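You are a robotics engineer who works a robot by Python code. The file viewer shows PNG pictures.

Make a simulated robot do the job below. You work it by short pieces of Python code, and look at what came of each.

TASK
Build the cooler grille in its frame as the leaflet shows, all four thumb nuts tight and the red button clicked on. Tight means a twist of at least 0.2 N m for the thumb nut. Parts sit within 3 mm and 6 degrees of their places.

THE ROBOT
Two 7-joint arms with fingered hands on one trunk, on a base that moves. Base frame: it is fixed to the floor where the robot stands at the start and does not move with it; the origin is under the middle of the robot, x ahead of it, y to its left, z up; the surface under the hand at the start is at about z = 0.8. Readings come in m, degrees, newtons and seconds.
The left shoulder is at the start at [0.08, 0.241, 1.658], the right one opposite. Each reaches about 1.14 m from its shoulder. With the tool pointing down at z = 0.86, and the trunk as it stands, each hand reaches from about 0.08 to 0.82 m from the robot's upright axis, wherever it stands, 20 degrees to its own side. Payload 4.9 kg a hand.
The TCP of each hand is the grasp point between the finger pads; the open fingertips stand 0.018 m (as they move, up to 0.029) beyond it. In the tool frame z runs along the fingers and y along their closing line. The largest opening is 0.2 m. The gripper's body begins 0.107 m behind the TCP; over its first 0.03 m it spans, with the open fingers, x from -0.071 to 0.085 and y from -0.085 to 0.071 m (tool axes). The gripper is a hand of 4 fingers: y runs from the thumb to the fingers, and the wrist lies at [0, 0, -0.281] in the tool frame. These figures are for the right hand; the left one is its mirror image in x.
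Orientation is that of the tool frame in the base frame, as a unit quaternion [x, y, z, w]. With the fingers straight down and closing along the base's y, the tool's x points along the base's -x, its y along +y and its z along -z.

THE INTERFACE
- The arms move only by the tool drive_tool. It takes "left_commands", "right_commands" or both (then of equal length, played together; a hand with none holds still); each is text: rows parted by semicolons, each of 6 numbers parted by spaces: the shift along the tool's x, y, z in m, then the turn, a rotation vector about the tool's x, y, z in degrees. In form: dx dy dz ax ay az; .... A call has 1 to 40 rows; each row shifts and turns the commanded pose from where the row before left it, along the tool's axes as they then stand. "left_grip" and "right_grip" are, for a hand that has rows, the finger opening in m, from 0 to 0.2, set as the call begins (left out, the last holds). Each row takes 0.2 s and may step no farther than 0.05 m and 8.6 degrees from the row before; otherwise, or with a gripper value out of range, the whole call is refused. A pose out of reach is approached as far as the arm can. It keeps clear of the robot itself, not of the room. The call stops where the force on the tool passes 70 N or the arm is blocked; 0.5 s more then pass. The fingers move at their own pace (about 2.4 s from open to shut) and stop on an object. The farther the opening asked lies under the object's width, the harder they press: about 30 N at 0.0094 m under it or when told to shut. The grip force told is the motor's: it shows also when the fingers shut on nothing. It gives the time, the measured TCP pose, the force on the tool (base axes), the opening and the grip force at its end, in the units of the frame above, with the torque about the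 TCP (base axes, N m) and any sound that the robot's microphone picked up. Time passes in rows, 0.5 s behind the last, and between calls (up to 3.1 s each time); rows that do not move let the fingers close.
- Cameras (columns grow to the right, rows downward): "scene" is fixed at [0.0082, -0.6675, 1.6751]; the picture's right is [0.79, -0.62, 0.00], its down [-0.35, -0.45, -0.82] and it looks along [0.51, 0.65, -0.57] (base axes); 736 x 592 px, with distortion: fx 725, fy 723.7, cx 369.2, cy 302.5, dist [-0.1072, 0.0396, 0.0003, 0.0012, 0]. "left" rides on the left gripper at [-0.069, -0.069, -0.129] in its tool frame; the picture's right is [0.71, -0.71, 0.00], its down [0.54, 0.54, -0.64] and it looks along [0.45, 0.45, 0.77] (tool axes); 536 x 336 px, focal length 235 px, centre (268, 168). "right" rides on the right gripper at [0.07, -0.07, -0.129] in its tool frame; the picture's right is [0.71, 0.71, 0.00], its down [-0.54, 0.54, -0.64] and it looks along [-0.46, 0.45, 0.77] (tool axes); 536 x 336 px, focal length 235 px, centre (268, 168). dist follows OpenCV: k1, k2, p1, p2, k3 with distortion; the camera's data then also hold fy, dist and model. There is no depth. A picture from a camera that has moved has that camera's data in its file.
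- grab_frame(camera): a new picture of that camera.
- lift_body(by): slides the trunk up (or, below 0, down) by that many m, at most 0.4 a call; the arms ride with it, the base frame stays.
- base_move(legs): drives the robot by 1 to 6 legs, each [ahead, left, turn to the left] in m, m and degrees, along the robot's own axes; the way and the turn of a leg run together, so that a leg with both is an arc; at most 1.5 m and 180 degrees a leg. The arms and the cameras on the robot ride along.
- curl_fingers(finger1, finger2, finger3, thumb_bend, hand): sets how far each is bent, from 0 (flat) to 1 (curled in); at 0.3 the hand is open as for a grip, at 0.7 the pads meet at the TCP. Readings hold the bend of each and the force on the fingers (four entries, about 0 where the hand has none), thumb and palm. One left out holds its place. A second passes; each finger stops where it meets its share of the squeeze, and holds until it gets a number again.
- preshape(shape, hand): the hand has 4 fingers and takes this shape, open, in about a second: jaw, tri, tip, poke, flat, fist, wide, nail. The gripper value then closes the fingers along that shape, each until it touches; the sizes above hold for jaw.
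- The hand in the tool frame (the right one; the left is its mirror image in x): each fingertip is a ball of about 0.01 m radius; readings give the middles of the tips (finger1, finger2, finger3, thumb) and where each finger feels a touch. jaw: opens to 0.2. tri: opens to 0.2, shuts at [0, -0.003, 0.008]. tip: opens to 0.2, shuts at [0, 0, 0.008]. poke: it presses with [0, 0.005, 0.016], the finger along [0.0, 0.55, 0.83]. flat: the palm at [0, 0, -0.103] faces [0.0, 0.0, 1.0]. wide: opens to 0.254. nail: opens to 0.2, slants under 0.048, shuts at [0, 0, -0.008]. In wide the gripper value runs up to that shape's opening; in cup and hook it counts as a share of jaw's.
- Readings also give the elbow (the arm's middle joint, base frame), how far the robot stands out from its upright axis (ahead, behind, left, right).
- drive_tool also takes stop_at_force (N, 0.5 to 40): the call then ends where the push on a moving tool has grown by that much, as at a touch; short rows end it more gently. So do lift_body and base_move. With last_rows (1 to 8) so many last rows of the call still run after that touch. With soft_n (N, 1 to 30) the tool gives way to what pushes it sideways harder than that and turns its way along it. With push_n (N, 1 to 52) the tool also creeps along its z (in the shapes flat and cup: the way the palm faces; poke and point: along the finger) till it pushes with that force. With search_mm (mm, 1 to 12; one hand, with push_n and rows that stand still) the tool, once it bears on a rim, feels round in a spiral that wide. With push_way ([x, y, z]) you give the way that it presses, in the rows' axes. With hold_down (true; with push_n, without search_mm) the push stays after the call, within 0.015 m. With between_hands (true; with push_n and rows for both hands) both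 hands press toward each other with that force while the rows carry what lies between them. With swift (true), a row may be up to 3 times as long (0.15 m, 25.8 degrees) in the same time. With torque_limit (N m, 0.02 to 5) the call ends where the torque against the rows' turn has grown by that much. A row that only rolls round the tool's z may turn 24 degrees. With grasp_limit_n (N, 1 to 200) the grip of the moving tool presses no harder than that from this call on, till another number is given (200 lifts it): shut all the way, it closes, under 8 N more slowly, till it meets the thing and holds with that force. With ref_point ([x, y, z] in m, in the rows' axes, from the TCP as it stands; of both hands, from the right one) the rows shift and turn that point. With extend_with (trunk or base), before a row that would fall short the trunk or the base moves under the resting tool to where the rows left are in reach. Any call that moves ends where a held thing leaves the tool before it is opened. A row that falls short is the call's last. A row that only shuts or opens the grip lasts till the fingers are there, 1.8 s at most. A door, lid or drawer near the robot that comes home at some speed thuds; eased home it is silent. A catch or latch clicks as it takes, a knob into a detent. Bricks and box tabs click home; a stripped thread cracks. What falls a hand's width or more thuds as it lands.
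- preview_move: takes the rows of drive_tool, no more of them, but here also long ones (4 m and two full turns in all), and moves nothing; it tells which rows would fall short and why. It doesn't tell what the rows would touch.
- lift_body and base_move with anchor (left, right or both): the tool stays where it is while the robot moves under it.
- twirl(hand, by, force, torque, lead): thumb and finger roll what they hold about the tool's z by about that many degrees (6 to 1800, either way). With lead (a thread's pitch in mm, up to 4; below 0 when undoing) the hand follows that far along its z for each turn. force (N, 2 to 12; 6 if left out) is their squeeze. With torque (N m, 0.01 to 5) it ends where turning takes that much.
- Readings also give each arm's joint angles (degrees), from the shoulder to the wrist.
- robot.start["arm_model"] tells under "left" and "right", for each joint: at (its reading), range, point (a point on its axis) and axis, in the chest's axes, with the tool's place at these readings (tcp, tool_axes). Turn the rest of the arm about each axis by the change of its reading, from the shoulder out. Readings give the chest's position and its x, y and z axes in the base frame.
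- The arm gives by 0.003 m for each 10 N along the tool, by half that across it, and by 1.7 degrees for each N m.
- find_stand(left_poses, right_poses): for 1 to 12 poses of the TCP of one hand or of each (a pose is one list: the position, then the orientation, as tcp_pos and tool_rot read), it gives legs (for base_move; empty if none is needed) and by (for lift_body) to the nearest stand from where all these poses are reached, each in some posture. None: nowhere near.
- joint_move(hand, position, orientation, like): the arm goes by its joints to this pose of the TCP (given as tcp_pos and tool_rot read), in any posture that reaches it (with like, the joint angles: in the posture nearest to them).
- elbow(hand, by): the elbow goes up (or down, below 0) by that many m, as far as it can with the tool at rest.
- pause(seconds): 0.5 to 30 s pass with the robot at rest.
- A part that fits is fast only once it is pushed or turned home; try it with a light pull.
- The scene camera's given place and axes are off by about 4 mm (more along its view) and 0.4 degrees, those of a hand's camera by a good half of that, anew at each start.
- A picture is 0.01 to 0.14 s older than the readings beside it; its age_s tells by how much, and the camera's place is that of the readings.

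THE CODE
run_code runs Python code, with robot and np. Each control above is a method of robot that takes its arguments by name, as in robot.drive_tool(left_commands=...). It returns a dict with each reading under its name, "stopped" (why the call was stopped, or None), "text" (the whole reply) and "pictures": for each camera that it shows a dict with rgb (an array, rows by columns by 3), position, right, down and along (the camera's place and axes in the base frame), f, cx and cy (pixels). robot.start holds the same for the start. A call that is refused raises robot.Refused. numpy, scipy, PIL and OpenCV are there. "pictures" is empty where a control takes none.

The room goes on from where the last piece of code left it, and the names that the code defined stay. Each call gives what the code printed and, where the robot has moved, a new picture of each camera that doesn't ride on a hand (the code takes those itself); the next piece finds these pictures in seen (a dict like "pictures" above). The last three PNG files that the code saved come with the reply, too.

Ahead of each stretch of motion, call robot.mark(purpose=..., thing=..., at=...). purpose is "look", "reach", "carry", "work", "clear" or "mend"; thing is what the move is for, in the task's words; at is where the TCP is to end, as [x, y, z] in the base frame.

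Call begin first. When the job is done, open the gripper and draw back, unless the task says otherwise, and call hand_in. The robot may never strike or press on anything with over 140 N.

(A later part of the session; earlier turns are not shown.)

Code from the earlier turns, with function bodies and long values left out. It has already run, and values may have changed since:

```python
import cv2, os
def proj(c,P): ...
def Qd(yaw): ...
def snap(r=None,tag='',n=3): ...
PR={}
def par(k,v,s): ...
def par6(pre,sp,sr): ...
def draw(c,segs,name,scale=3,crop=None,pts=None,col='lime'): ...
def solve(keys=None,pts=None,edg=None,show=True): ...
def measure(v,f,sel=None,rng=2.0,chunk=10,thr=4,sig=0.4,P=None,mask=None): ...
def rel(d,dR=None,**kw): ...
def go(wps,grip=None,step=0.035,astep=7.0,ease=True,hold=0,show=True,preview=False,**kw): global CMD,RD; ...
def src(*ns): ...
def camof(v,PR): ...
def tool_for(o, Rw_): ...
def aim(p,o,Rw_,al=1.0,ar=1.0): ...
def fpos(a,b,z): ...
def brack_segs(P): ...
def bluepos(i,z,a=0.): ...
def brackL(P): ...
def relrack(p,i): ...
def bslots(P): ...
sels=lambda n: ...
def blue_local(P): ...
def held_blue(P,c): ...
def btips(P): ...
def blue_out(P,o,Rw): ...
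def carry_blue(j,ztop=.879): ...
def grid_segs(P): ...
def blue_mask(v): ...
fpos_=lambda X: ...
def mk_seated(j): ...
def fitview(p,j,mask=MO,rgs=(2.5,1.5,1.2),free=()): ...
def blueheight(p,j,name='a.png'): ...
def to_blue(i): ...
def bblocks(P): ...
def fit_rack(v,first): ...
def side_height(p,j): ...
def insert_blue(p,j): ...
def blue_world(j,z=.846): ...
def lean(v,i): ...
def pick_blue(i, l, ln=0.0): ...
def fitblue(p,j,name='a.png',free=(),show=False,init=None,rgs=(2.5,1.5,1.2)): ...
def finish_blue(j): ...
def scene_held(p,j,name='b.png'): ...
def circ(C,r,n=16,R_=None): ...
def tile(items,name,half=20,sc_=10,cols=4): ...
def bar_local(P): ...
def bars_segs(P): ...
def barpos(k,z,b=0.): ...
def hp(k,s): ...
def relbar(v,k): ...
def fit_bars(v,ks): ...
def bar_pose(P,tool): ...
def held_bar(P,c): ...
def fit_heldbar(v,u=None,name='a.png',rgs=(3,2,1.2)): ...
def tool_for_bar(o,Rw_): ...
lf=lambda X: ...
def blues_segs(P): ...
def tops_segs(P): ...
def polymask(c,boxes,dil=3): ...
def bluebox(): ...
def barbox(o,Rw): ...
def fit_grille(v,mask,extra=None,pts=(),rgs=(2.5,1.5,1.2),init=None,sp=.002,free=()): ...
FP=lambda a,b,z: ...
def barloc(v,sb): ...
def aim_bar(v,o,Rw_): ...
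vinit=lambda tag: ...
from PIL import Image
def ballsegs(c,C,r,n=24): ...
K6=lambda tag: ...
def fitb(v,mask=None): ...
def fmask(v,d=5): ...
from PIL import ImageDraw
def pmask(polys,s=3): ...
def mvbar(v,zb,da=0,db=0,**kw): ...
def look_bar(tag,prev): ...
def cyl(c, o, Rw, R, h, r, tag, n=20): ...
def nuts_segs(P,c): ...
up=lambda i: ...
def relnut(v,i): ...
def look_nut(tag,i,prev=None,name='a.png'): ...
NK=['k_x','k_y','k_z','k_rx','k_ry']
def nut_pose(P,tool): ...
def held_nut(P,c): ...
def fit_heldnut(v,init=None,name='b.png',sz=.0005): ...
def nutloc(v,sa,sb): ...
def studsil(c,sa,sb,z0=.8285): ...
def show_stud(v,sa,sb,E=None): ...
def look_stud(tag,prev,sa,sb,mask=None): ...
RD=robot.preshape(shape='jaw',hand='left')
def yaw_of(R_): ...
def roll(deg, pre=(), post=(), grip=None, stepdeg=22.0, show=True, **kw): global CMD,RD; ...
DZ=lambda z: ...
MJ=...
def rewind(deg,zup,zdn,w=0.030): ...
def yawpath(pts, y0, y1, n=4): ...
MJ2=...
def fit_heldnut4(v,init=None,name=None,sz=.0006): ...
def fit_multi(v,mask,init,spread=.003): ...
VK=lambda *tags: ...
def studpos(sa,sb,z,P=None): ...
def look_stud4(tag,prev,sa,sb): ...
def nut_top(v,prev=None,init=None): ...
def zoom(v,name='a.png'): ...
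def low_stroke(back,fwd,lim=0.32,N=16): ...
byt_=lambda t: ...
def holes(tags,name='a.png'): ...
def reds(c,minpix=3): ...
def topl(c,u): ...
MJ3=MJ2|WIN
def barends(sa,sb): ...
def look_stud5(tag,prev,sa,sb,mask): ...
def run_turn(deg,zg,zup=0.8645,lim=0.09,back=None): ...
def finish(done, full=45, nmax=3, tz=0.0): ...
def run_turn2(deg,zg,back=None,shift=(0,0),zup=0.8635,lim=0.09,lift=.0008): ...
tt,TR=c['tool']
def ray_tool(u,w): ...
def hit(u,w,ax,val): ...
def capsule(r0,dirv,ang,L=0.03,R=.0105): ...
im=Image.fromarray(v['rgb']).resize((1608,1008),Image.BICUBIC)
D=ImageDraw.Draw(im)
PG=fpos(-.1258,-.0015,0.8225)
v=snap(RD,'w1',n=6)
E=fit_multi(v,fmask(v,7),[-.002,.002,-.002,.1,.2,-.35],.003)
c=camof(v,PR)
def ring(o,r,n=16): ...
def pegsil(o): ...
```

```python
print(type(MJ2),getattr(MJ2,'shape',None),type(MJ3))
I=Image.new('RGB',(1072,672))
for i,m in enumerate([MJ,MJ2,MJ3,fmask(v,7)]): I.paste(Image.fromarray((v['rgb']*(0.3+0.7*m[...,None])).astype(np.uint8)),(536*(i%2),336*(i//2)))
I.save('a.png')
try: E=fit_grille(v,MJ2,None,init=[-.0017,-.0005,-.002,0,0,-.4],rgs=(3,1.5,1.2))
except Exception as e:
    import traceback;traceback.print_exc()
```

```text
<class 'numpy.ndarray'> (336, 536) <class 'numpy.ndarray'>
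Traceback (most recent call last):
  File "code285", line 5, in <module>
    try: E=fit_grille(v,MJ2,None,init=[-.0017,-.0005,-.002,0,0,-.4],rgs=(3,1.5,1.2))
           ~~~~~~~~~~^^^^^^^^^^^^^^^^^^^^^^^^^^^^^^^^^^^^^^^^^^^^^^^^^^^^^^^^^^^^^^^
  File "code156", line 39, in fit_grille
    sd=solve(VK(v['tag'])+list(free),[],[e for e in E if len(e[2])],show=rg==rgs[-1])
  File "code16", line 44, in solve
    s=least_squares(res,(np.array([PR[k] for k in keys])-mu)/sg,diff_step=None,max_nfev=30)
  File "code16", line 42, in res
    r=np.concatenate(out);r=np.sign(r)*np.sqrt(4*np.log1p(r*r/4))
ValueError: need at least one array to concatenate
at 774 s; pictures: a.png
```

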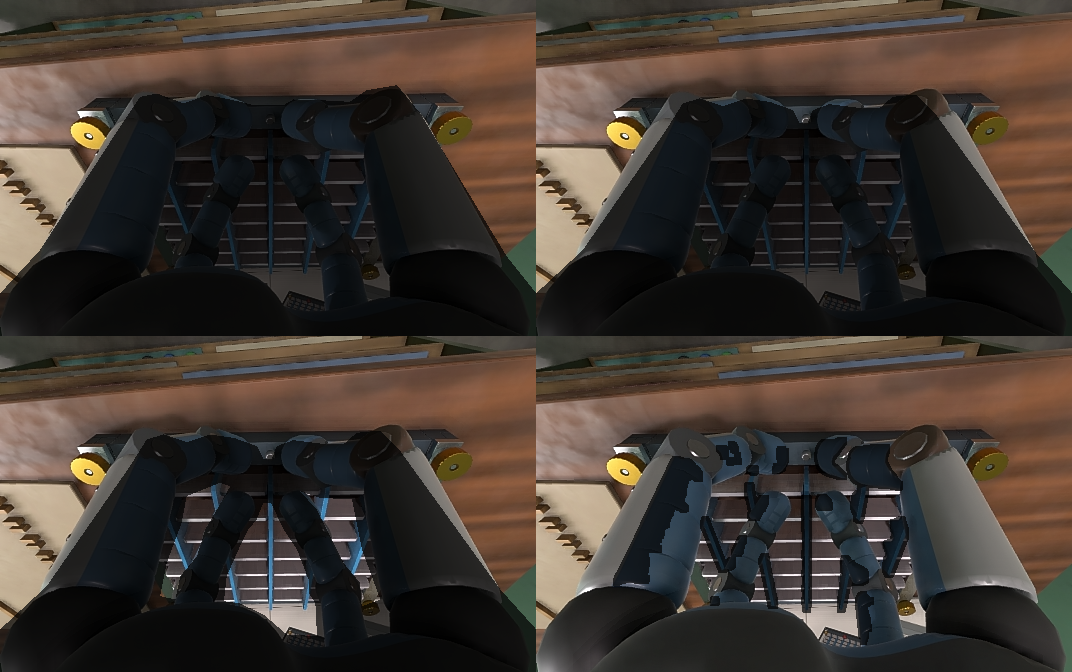

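```python
E=fit_multi(v,MJ3,[-.0017,-.0005,-.002,0,0,-.4],.002)
c=camof(v,PR)
draw(c,np.concatenate([blues_segs(PR)[1],tops_segs(PR)[1],pegsil(PG)]),'a.png',3,(0,0,536,336),E[0][4])
rail=np.array([[fpos(a,-.03,.8225),fpos(a,.03,.8225)] for a in(-.1162,-.1374)]+[[fpos(-.1374,-.03,.8012),fpos(-.1374,.03,.8012)]])
draw(c,np.concatenate([pegsil(PG),rail]),'b.png',16,(237,90,297,150))
```

```text
edge w1 blues_segs 25 med|r| px 0.18
 edge w1 tops_segs 71 med|r| px 0.09
vw1_79_x=0.0007  vw1_79_rx=0.0609  vw1_79_y=0.0001  vw1_79_ry=0.1216  vw1_79_z=-0.0007  vw1_79_rz=-0.1203  vw1_x=-0.0021(0.0004)  vw1_rx=-0.1770(0.1025)  vw1_y=-0.0006(0.0003)  vw1_ry=-0.1481(0.0963)  vw1_z=-0.0018(0.0005)  vw1_rz=-0.3855(0.0941)
at 774 s; pictures: a.png, b.png
```

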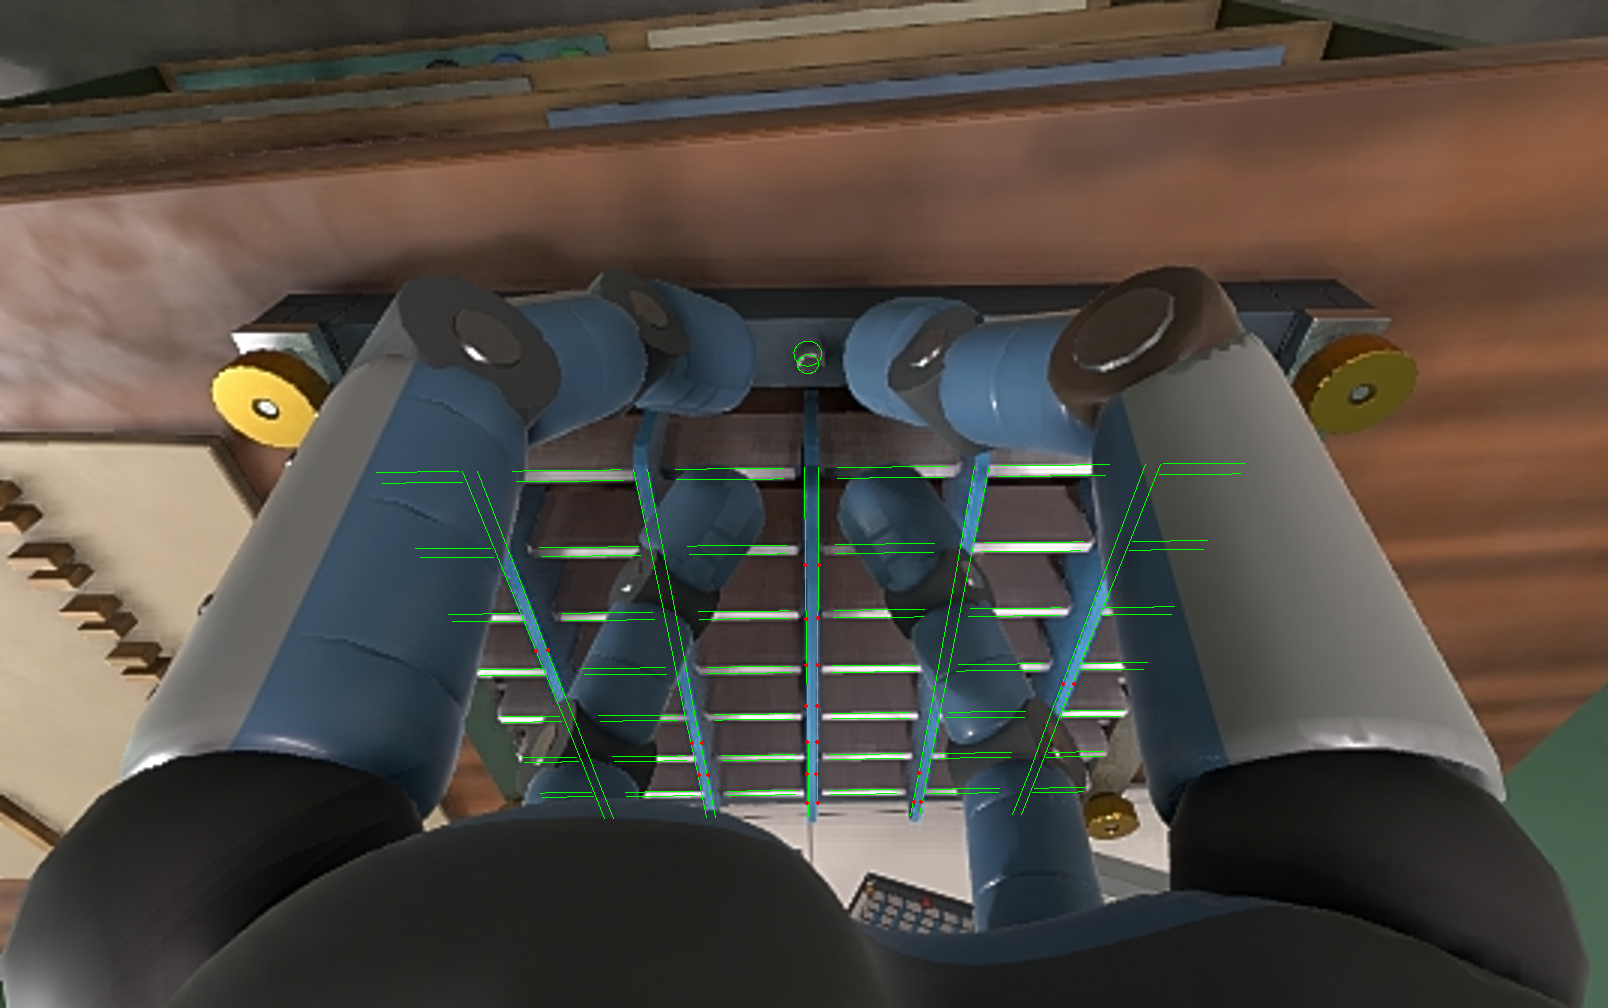

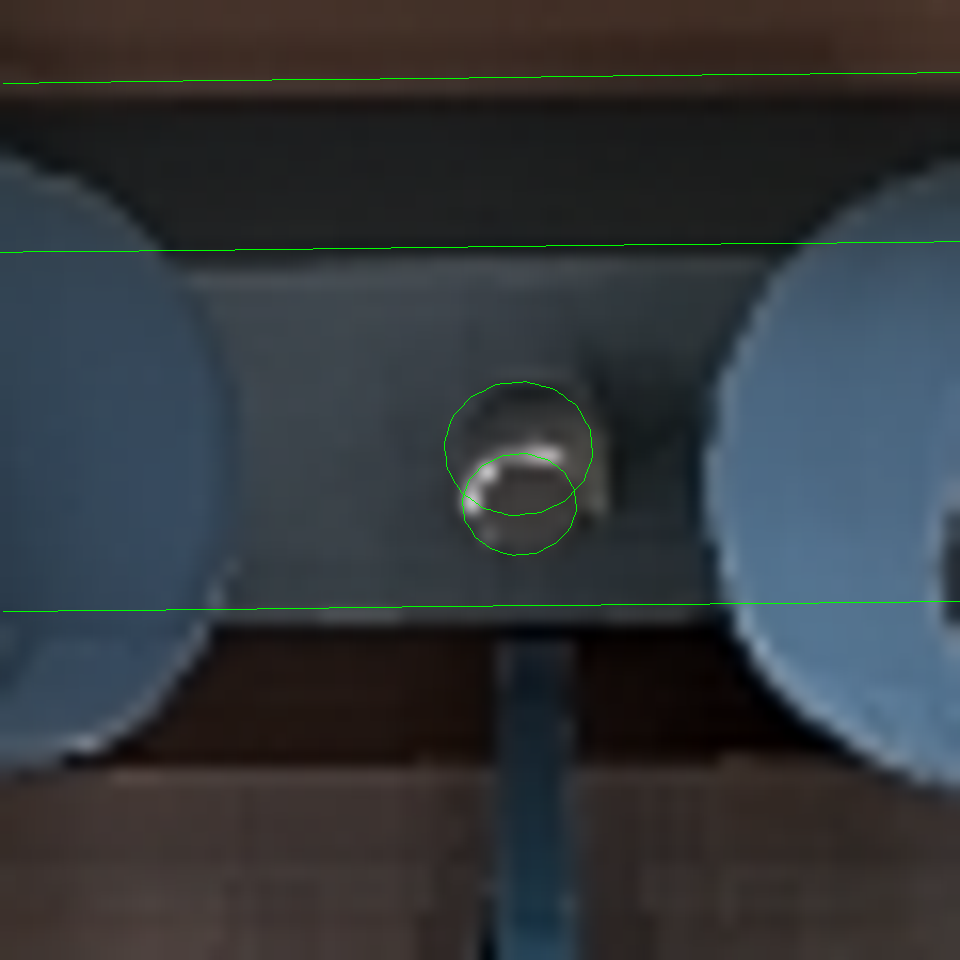

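```python
PG=fpos(-.1259,-.0007,0.8225)
UL=[]
wps=[(np.array([0.545,0.25,0.879]),Qd(-129)),(np.array([0.609,-0.07,0.86]),Qd(-129)),(np.array([0.6137,-0.0905,0.848]),Qd(-129))]
go(wps,grip=0.036)
v,d=look_nut('w2','B','t1')
print(robot.preview_move(left_commands='0 0 0 0 0 0')['text'])
```

```text
t 778.4  pos [0.6061, -0.0906, 0.8467] F [1.4, 0.6, 0.2] T [-0.01, -0.01, 0.01] w 0.0371 gf 0.1 ff [0.0, 0.0, 0.0, 0.0, 0.1]
   q [28.5, 7.2, -57.0, 102.8, 6.1, -106.7, 3.5] tips [[-28.6, -0.5, 8.3], [-0.7, 27.7, 8.3], [28.0, -0.1, 8.3], [-0.3, -28.1, 7.8]]
   err mm [-7.6 -0.1 -1.3] deg [ 0.2  -0.16 -0.43]
 edge w2 nuts_segs 15 med|r| px 0.05
vw2_86_x=0.0005  vw2_86_rx=-0.0031  vw2_86_y=0.0001  vw2_86_ry=0.0476  vw2_86_z=0.0008  vw2_86_rz=-0.1516  vw2_x=-0.0016(0.0004)  vw2_rx=0.2023(0.0998)  vw2_y=-0.0001(0.0001)  vw2_ry=0.0486(0.0998)  vw2_z=-0.0011(0.0006)  vw2_rz=0.0894(0.1000)
nut top in tool mm [ 4.23  6.29 29.42] tilt [0.0016 0.0081]
every row is in reach
left fingertips at the last pose, as now bent (base frame): [[0.589, -0.112, 0.839], [0.629, -0.108, 0.84], [0.625, -0.069, 0.84], [0.586, -0.073, 0.839]]
at 778 s; pictures: scene, a.png
```

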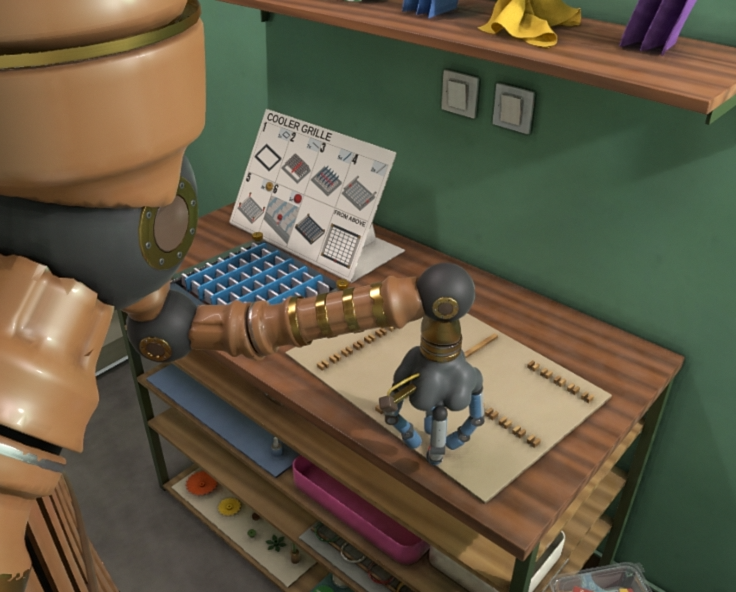

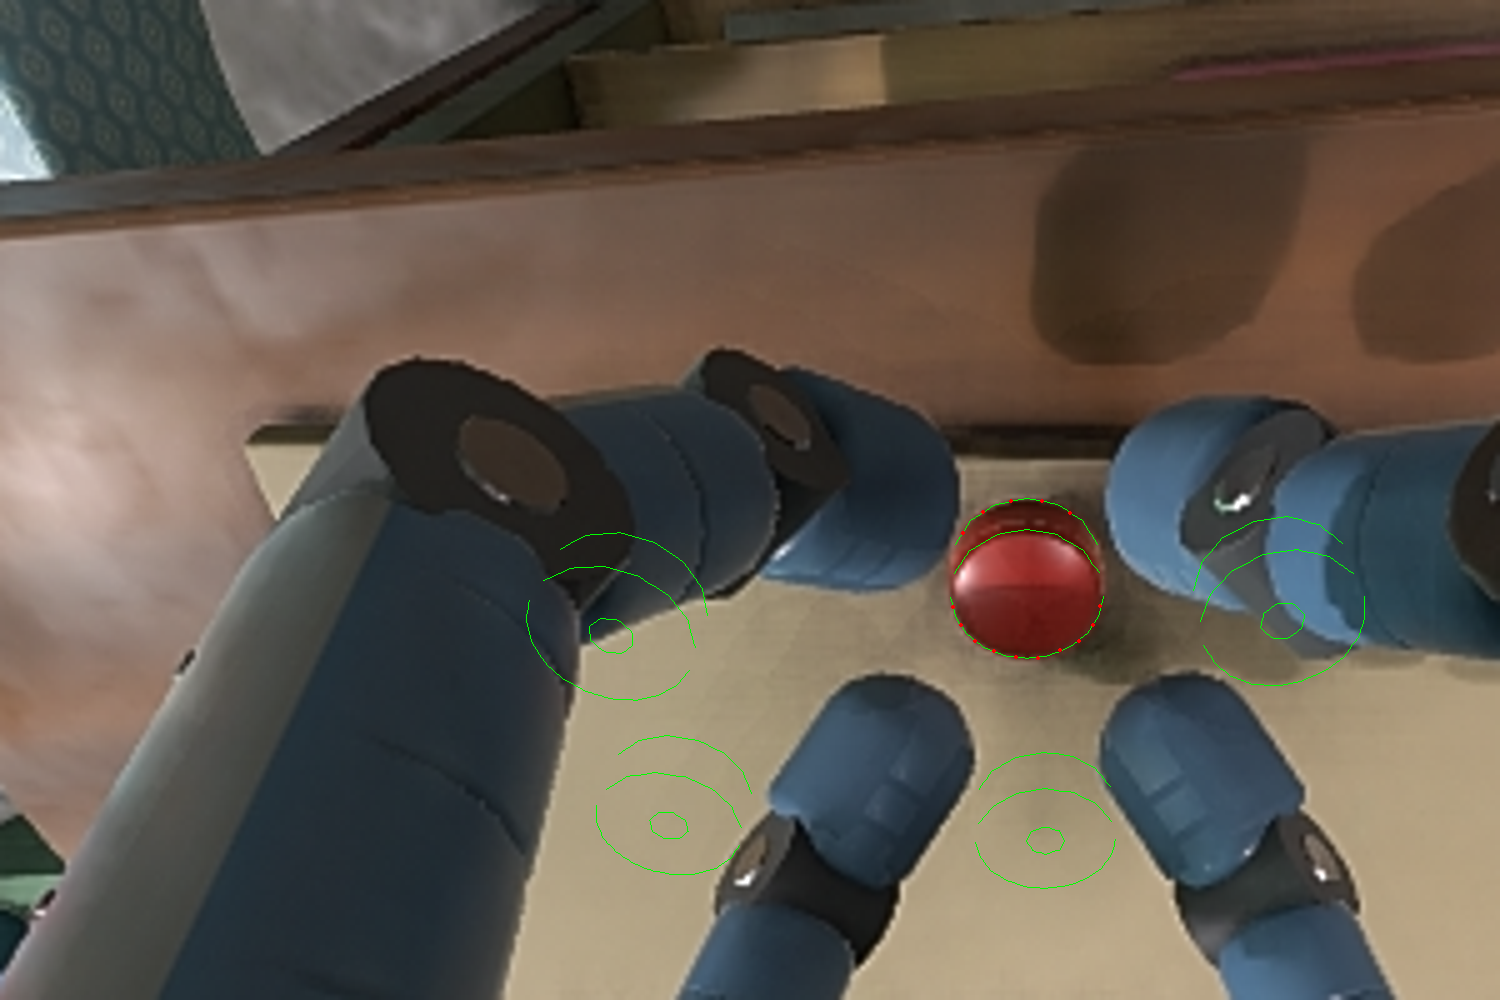

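```python
print(d)
CMD=[np.array([0.6074,-0.0905,0.848]),Qd(-129.45)]
t_=CMD[0]+np.array([d[0]-0.0007,d[1],d[2]+0.0115])
go([(np.r_[t_[:2],CMD[0][2]-0.007],CMD[1]),(t_,CMD[1])],step=0.008,hold=1)
v,d=look_nut('w3','B','w2');print(d)
```

```text
[ 0.00759295 -0.00047807 -0.0294112 ]
t 779.8  pos [0.6146, -0.0918, 0.8295] F [0.2, 0.0, -0.3] T [0.0, 0.0, 0.0] w 0.0371 gf 0.1 ff [0.1, 0.1, 0.0, 0.0, 0.0]
   q [28.1, 8.0, -56.7, 99.8, 6.6, -104.1, 3.5] tips [[-28.6, -0.5, 8.3], [-0.7, 27.7, 8.3], [28.0, -0.1, 8.3], [-0.3, -28.1, 7.8]]
   err mm [ 0.3 -0.8 -0.6] deg [ 0.31 -0.11  0.02]
 edge w3 nuts_segs 14 med|r| px 0.14
vw3_93_x=0.0003  vw3_93_rx=-0.0122  vw3_93_y=0.0002  vw3_93_ry=0.0235  vw3_93_z=0.0002  vw3_93_rz=-0.1450  vw3_x=-0.0012(0.0004)  vw3_rx=0.2020(0.0999)  vw3_y=-0.0002(0.0001)  vw3_ry=0.0544(0.0999)  vw3_z=-0.0018(0.0006)  vw3_rz=0.0894(0.1000)
nut top in tool mm [-0.83 -0.56 11.78] tilt [0.0004 0.0086]
[-0.00094903 -0.00018389 -0.01177749]
at 780 s; pictures: scene, a.png
```

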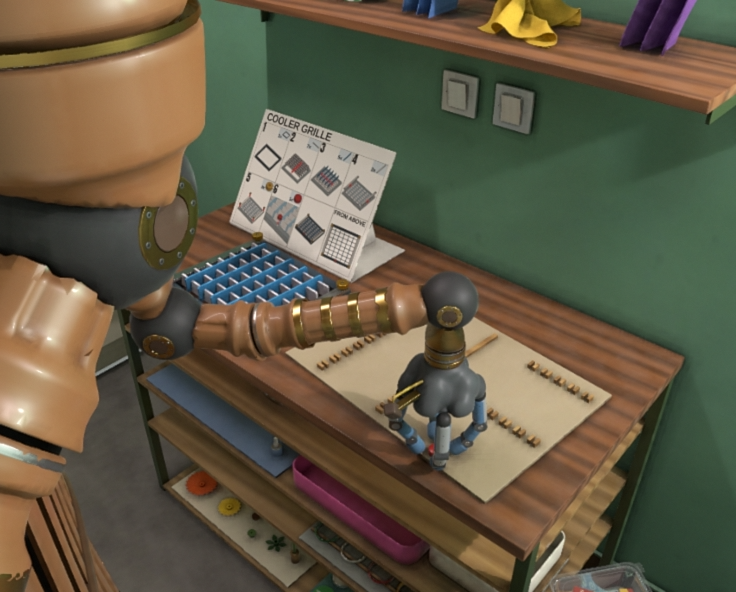

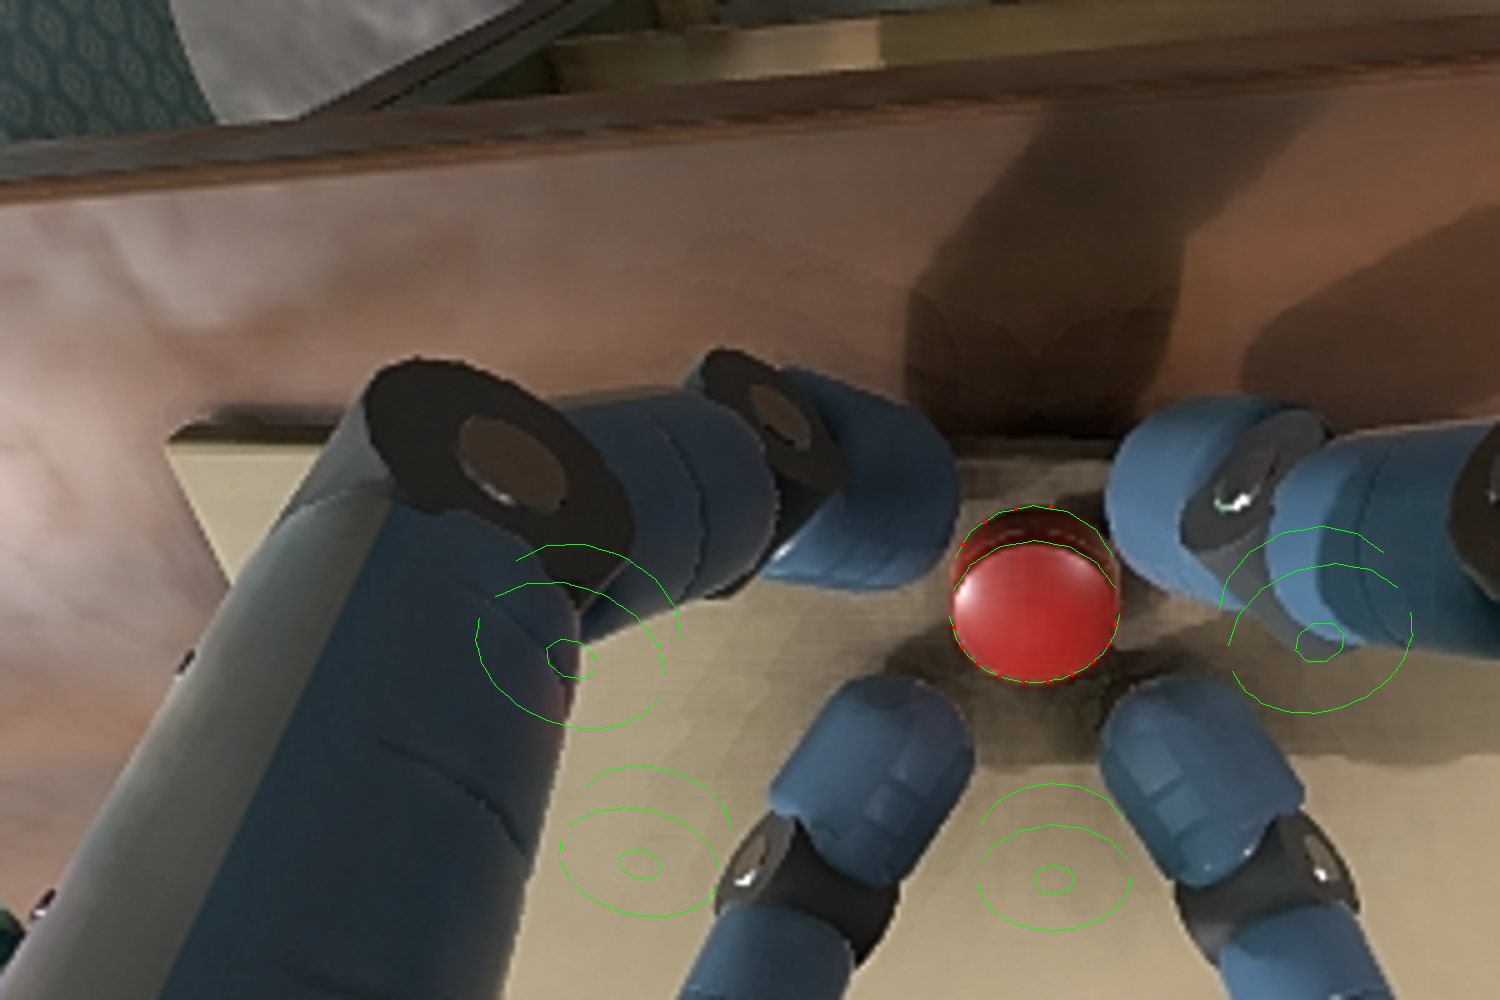

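```python
rel([-0.0006,0,-0.0048],step=0.0008,ease=False,grip=0.031,stop_at_force=2.5)
v,d=look_nut('w4','B','w3');print(d,CMD[0])
```

```text
t 782.0 STOPPED pos [0.6136, -0.0913, 0.8266] F [0.3, 0.2, 0.9] T [0.03, 0.02, -0.03] w 0.032 gf 0.1 ff [0.1, 0.0, 0.0, 0.0, 0.0]
   q [28.0, 7.8, -56.6, 99.6, 6.5, -103.8, 3.5] tips [[-25.0, 0.2, 8.2], [0.7, 24.6, 7.0], [25.7, -0.2, 7.9], [-0.1, -25.4, 7.7]]
   >> stopped in row 6 (left hand): the force on the tool changed by as much as was asked; the commanded pose now lies on the row's line, as far along as the tool got
   err mm [-0.3 -0.3  0. ] deg [ 0.31 -0.11  0.12]
 edge w4 nuts_segs 14 med|r| px 0.08
vw4_100_x=0.0003  vw4_100_rx=0.0023  vw4_100_y=0.0000  vw4_100_ry=-0.0053  vw4_100_z=-0.0003  vw4_100_rz=-0.0017  vw4_x=-0.0006(0.0004)  vw4_rx=0.1998(0.0999)  vw4_y=-0.0009(0.0001)  vw4_ry=0.0579(0.0999)  vw4_z=-0.0014(0.0006)  vw4_rz=0.0893(0.1000)
nut top in tool mm [ 0.81 -1.34  9.11] tilt [0.0004 0.0083]
[-0.00051771  0.00155171 -0.00909927] [ 0.6138529  -0.09097807  0.82656839]
at 782 s; pictures: scene, a.png
```

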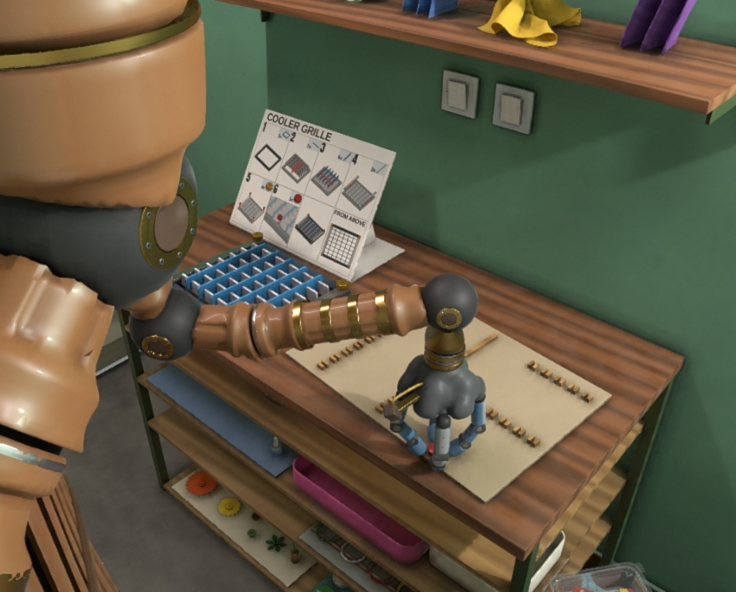

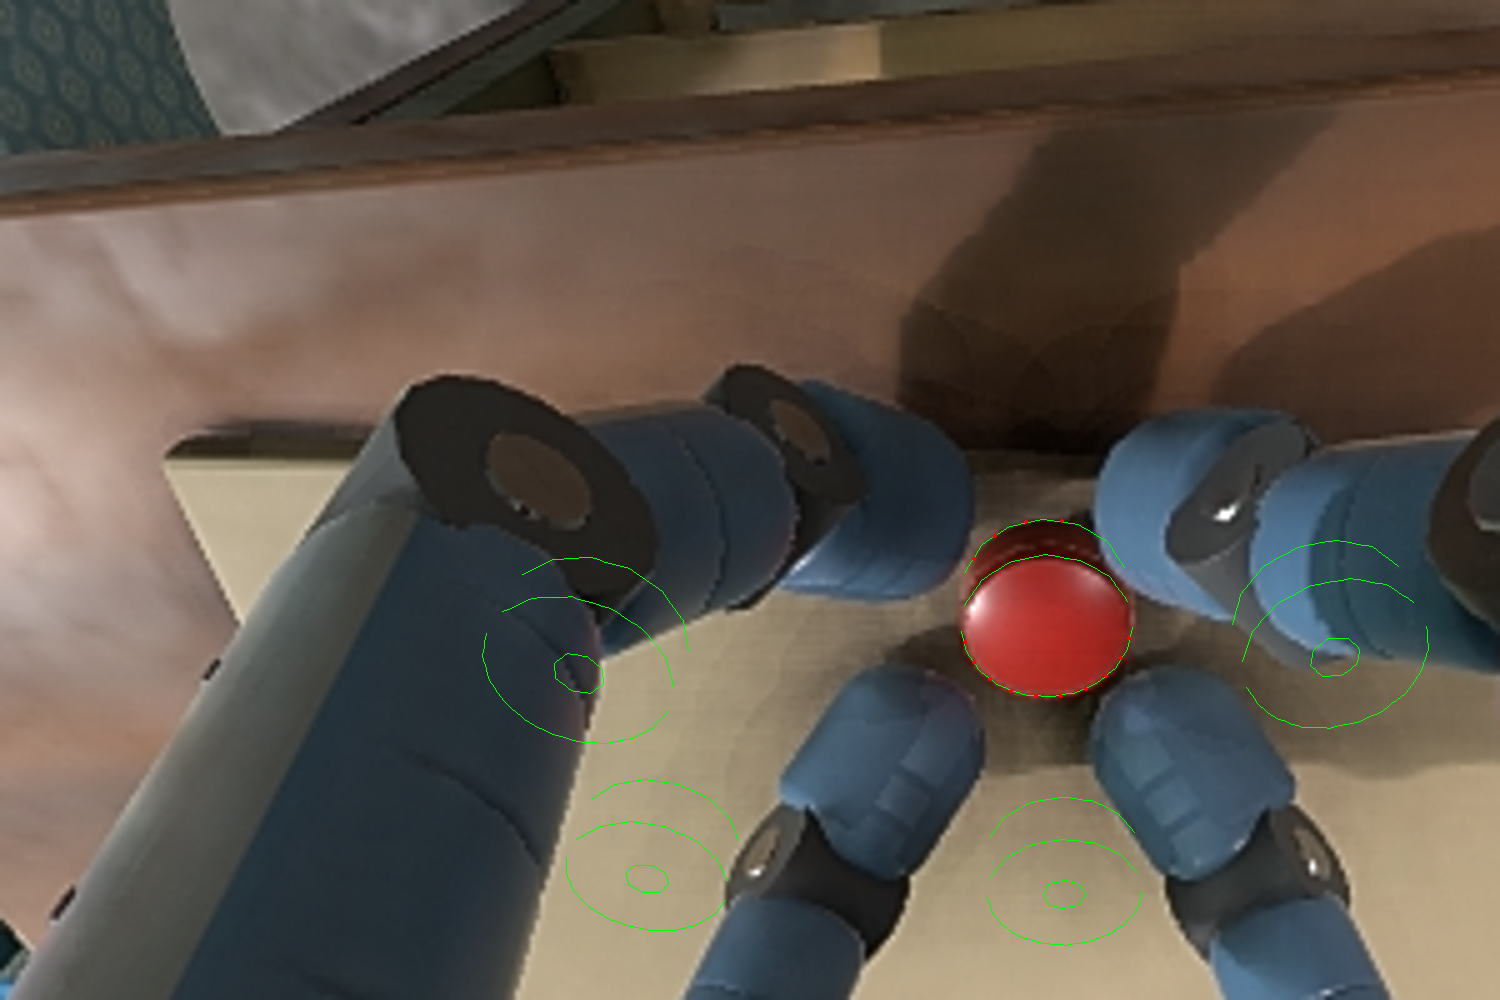

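```python
rel([-0.0003,0.0010,-0.0003],grip=0.012,hold=6,grasp_limit_n=6)
robot.mark(purpose='carry',thing='red button',at=[float(PG[0]),float(PG[1]),0.843])
rel([0,0,0.012],step=0.006,hold=1)
def held_btn(P,c):
    o,Rw=nut_pose(P,c['tool']);nm,sg=cyl(c,o,Rw,P['bt_R'],P['bt_z']-P['bt_z0'],0,'',n=30);return nm,np.array(sg)
def fit_btn(v,init=None,name=None,sz=.0008):
    if init is not None:
        for k,x,s in zip(NK,init,(.001,.001,sz,2.5,2.5)): par(k,x,s);PR[k]=x
    im=v['rgb'].astype(int);m=((im[...,2]-im[...,0]>12)&(im[...,2]>im[...,1])).astype(np.uint8);m=1-cv2.dilate(m,np.ones((2,2),np.uint8))
    for rg in(2,1.5,1.2):
        E=[measure(v,held_btn,lambda n:n in'tbn',rng=rg,thr=3,mask=m,sig=.3)];sd=solve(NK,[],E,show=rg==1.2)
    print('held',[round(float(PR[k])*(1e3 if len(k)==3 else 1),2) for k in NK]);c=camof(v,PR)
    if name: draw(c,held_btn(PR,c)[1],name,12,(230,105,310,175),E[0][4])
v=snap(RD,'w5',n=5);fit_btn(v,[0,0,.009,0,0],'a.png');zoom(v,'b.png')
```

```text
t 783.4  pos [0.6127, -0.0906, 0.8273] F [1.1, -0.2, 1.4] T [0.0, -0.05, 0.0] w 0.0215 gf 6.6 ff [5.7, 5.2, 5.3, 4.6, 0.0]
   q [28.3, 7.4, -56.5, 99.8, 6.2, -103.9, 3.0] tips [[-19.2, 0.1, 8.0], [0.5, 19.6, 8.2], [18.2, -0.3, 7.5], [-0.2, -19.1, 6.5]]
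   >> left_touch: [[-0.0129, 0.001, 0.0093], [-0.0011, 0.0128, 0.0086], [0.0123, 0.0017, 0.0087], [-0.0001, -0.0106, 0.0091]]
   err mm [-0.9 -0.6  1. ] deg [ 0.26 -0.01  0.12]
t 784.5  pos [0.6139, -0.0902, 0.8383] F [-0.4, -0.5, 0.2] T [0.0, 0.01, -0.01] w 0.0215 gf 6.0 ff [5.2, 4.6, 5.1, 4.4, 0.1]
   q [28.0, 7.8, -56.3, 101.0, 6.5, -105.3, 3.4] tips [[-19.2, 0.1, 8.0], [-0.2, 20.1, 7.6], [18.2, -0.3, 7.5], [-0.2, -19.1, 6.5]]
   >> left_touch: [[-0.0124, 0.0, 0.0102], [-0.0005, 0.0126, 0.0095], [0.0124, 0.0009, 0.0083], [0.0005, -0.0103, 0.0095]]
   err mm [ 0.3 -0.2  0. ] deg [ 0.31 -0.11  0.12]
Traceback (most recent call last):
  File "code290", line 14, in <module>
    v=snap(RD,'w5',n=5);fit_btn(v,[0,0,.009,0,0],'a.png');zoom(v,'b.png')
                        ~~~~~~~^^^^^^^^^^^^^^^^^^^^^^^^^^
  File "code290", line 11, in fit_btn
    E=[measure(v,held_btn,lambda n:n in'tbn',rng=rg,thr=3,mask=m,sig=.3)];sd=solve(NK,[],E,show=rg==1.2)
       ~~~~~~~^^^^^^^^^^^^^^^^^^^^^^^^^^^^^^^^^^^^^^^^^^^^^^^^^^^^^^^^^^
  File "code17", line 9, in measure
    P=P or PR;c=camof(v,P);nm,G=f(P,c) if getattr(f,'percam',False) else f(P)
                                                                         ~^^^
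TypeError: held_btn() missing 1 required positional argument: 'c'
at 785 s; pictures: scene
```

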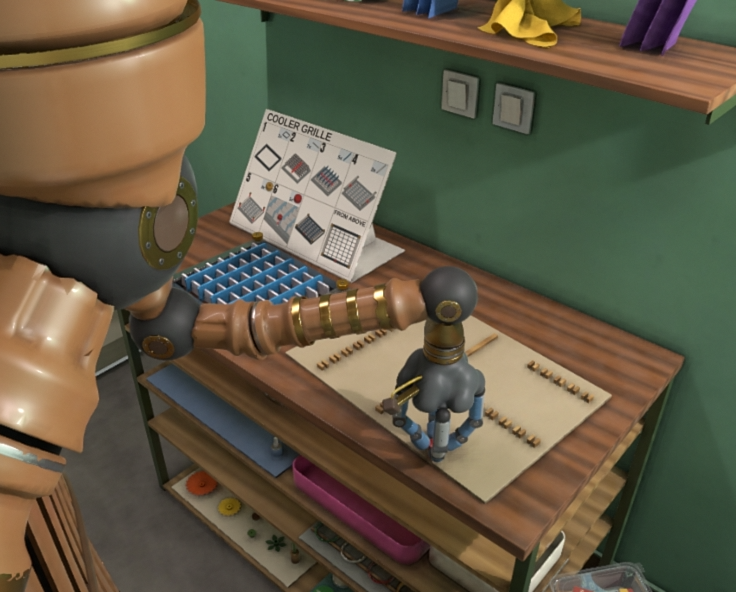

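```python
held_btn.percam=True
fit_btn(v,[0,0,.009,0,0],'a.png');zoom(v,'b.png')
```

```text
edge w5 held_btn 10 med|r| px 0.12
held [0.04, 0.03, 9.07, -0.05, -0.4]
at 785 s; pictures: a.png, b.png
```

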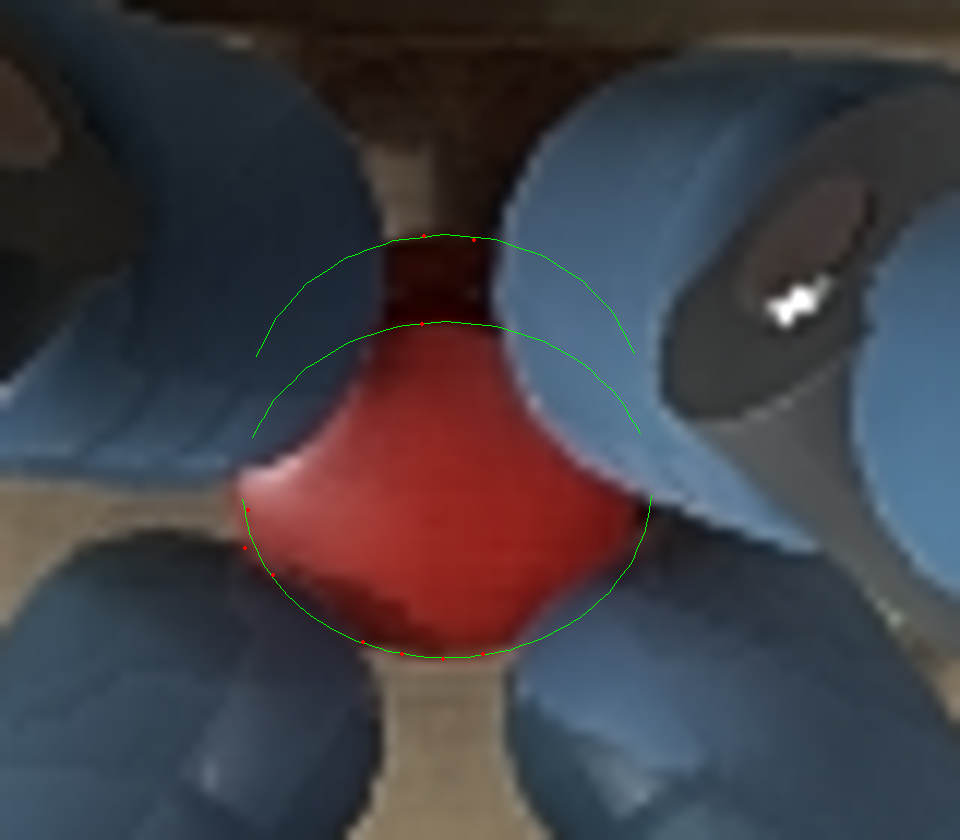

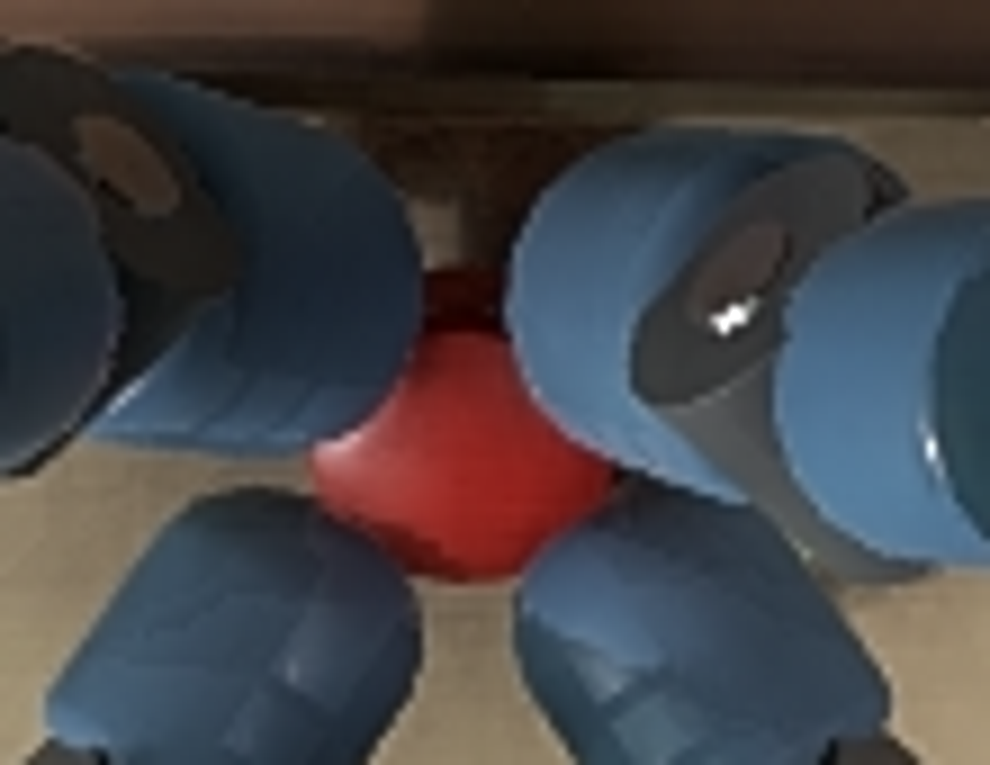

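```python
w1=byt_('w1');off=camof(w1,PR)['tool'][0]-np.array(w1['rd']['left_tcp_pos']);print(off)
tg=np.array([PG[0]-off[0],PG[1]-off[1],0.873])
go([(np.array([0.60,-0.05,0.872]),Qd(-129.4)),(np.array([0.535,0.27,0.882]),Qd(-129.2)),(np.array([tg[0],tg[1]-0.03,0.878]),Qd(-129)),(tg,Qd(-129))])
def btnloc(v):
    o,Rw=nut_pose(PR,camof(v,PR)['tool']);h=o+Rw.apply([0,0,-(PR['bt_z']-PR['bt_z0'])]);d=h-PG
    print('button foot - peg base mm (world)',(d*1e3).round(2),'axis',np.degrees(Rw.apply([0,0,1])[:2]).round(1),'tool axis',np.degrees(-camof(v,PR)['tool'][1].apply([0,0,1])[:2]).round(2));return d
def look_peg(tag,prev,held=True):
    v=snap(RD,tag,n=6);par6('v'+tag+'_',.002,.25)
    if held: fit_btn(v,[PR[k] for k in NK])
    E=fit_multi(v,MJ3,list(vinit(prev)),.002);d=btnloc(v)
    c=camof(v,PR);p2=dict(c);im=np.asarray(v.get('rgbf',v['rgb'])).astype(float);hi=np.percentile(im[100:128,262:272],98);p2['rgb']=np.clip(im/hi*200,0,255).astype(np.uint8)
    draw(c,np.concatenate([blues_segs(PR)[1],tops_segs(PR)[1],pegsil(PG)]),'a.png',2,(0,0,536,336),E[0][4])
    draw(p2,np.concatenate([pegsil(PG),rail]),'b.png',14,(232,95,302,165));Image.fromarray(p2['rgb']).crop((232,95,302,165)).resize((980,980),Image.BICUBIC).save('c.png')
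    return v,d
v,d=look_peg('w6','w1')
```

```text
[-0.00102067 -0.0001817  -0.00040213]
t 788.8  pos [0.5024, 0.4869, 0.8733] F [-0.8, 0.1, 0.8] T [0.0, -0.01, 0.02] w 0.0215 gf 5.9 ff [4.3, 3.9, 3.8, 3.7, 0.0]
   q [57.6, -4.5, 1.3, 116.1, 0.4, -111.6, -84.8] tips [[-19.0, -0.3, 7.1], [0.4, 20.3, 8.0], [18.2, -0.3, 7.5], [0.3, -17.8, 7.6]]
   >> left_touch: [[-0.0116, 0.0002, 0.0095], [0.0005, 0.0128, 0.0113], [0.0121, -0.0004, 0.0115], [0.0007, -0.0107, 0.01]]
   err mm [-2.  -0.5  0.3] deg [-0.31 -0.15 -0.07]
 edge w6 held_btn 8 med|r| px 0.16
held [-0.17, 0.73, 9.47, 4.96, -0.58]
 edge w6 blues_segs 25 med|r| px 0.19
 edge w6 tops_segs 67 med|r| px 0.17
vw6_x=-0.0030(0.0003)  vw6_rx=0.0223(0.1038)  vw6_y=0.0006(0.0003)  vw6_ry=-0.0460(0.0922)  vw6_z=-0.0025(0.0005)  vw6_rz=-0.2804(0.0905)
button foot - peg base mm (world) [-1.82  0.6  29.58] axis [ 4.  -2.5] tool axis [-0.23  0.2 ]
at 789 s; pictures: scene, a.png, b.png, c.png
```

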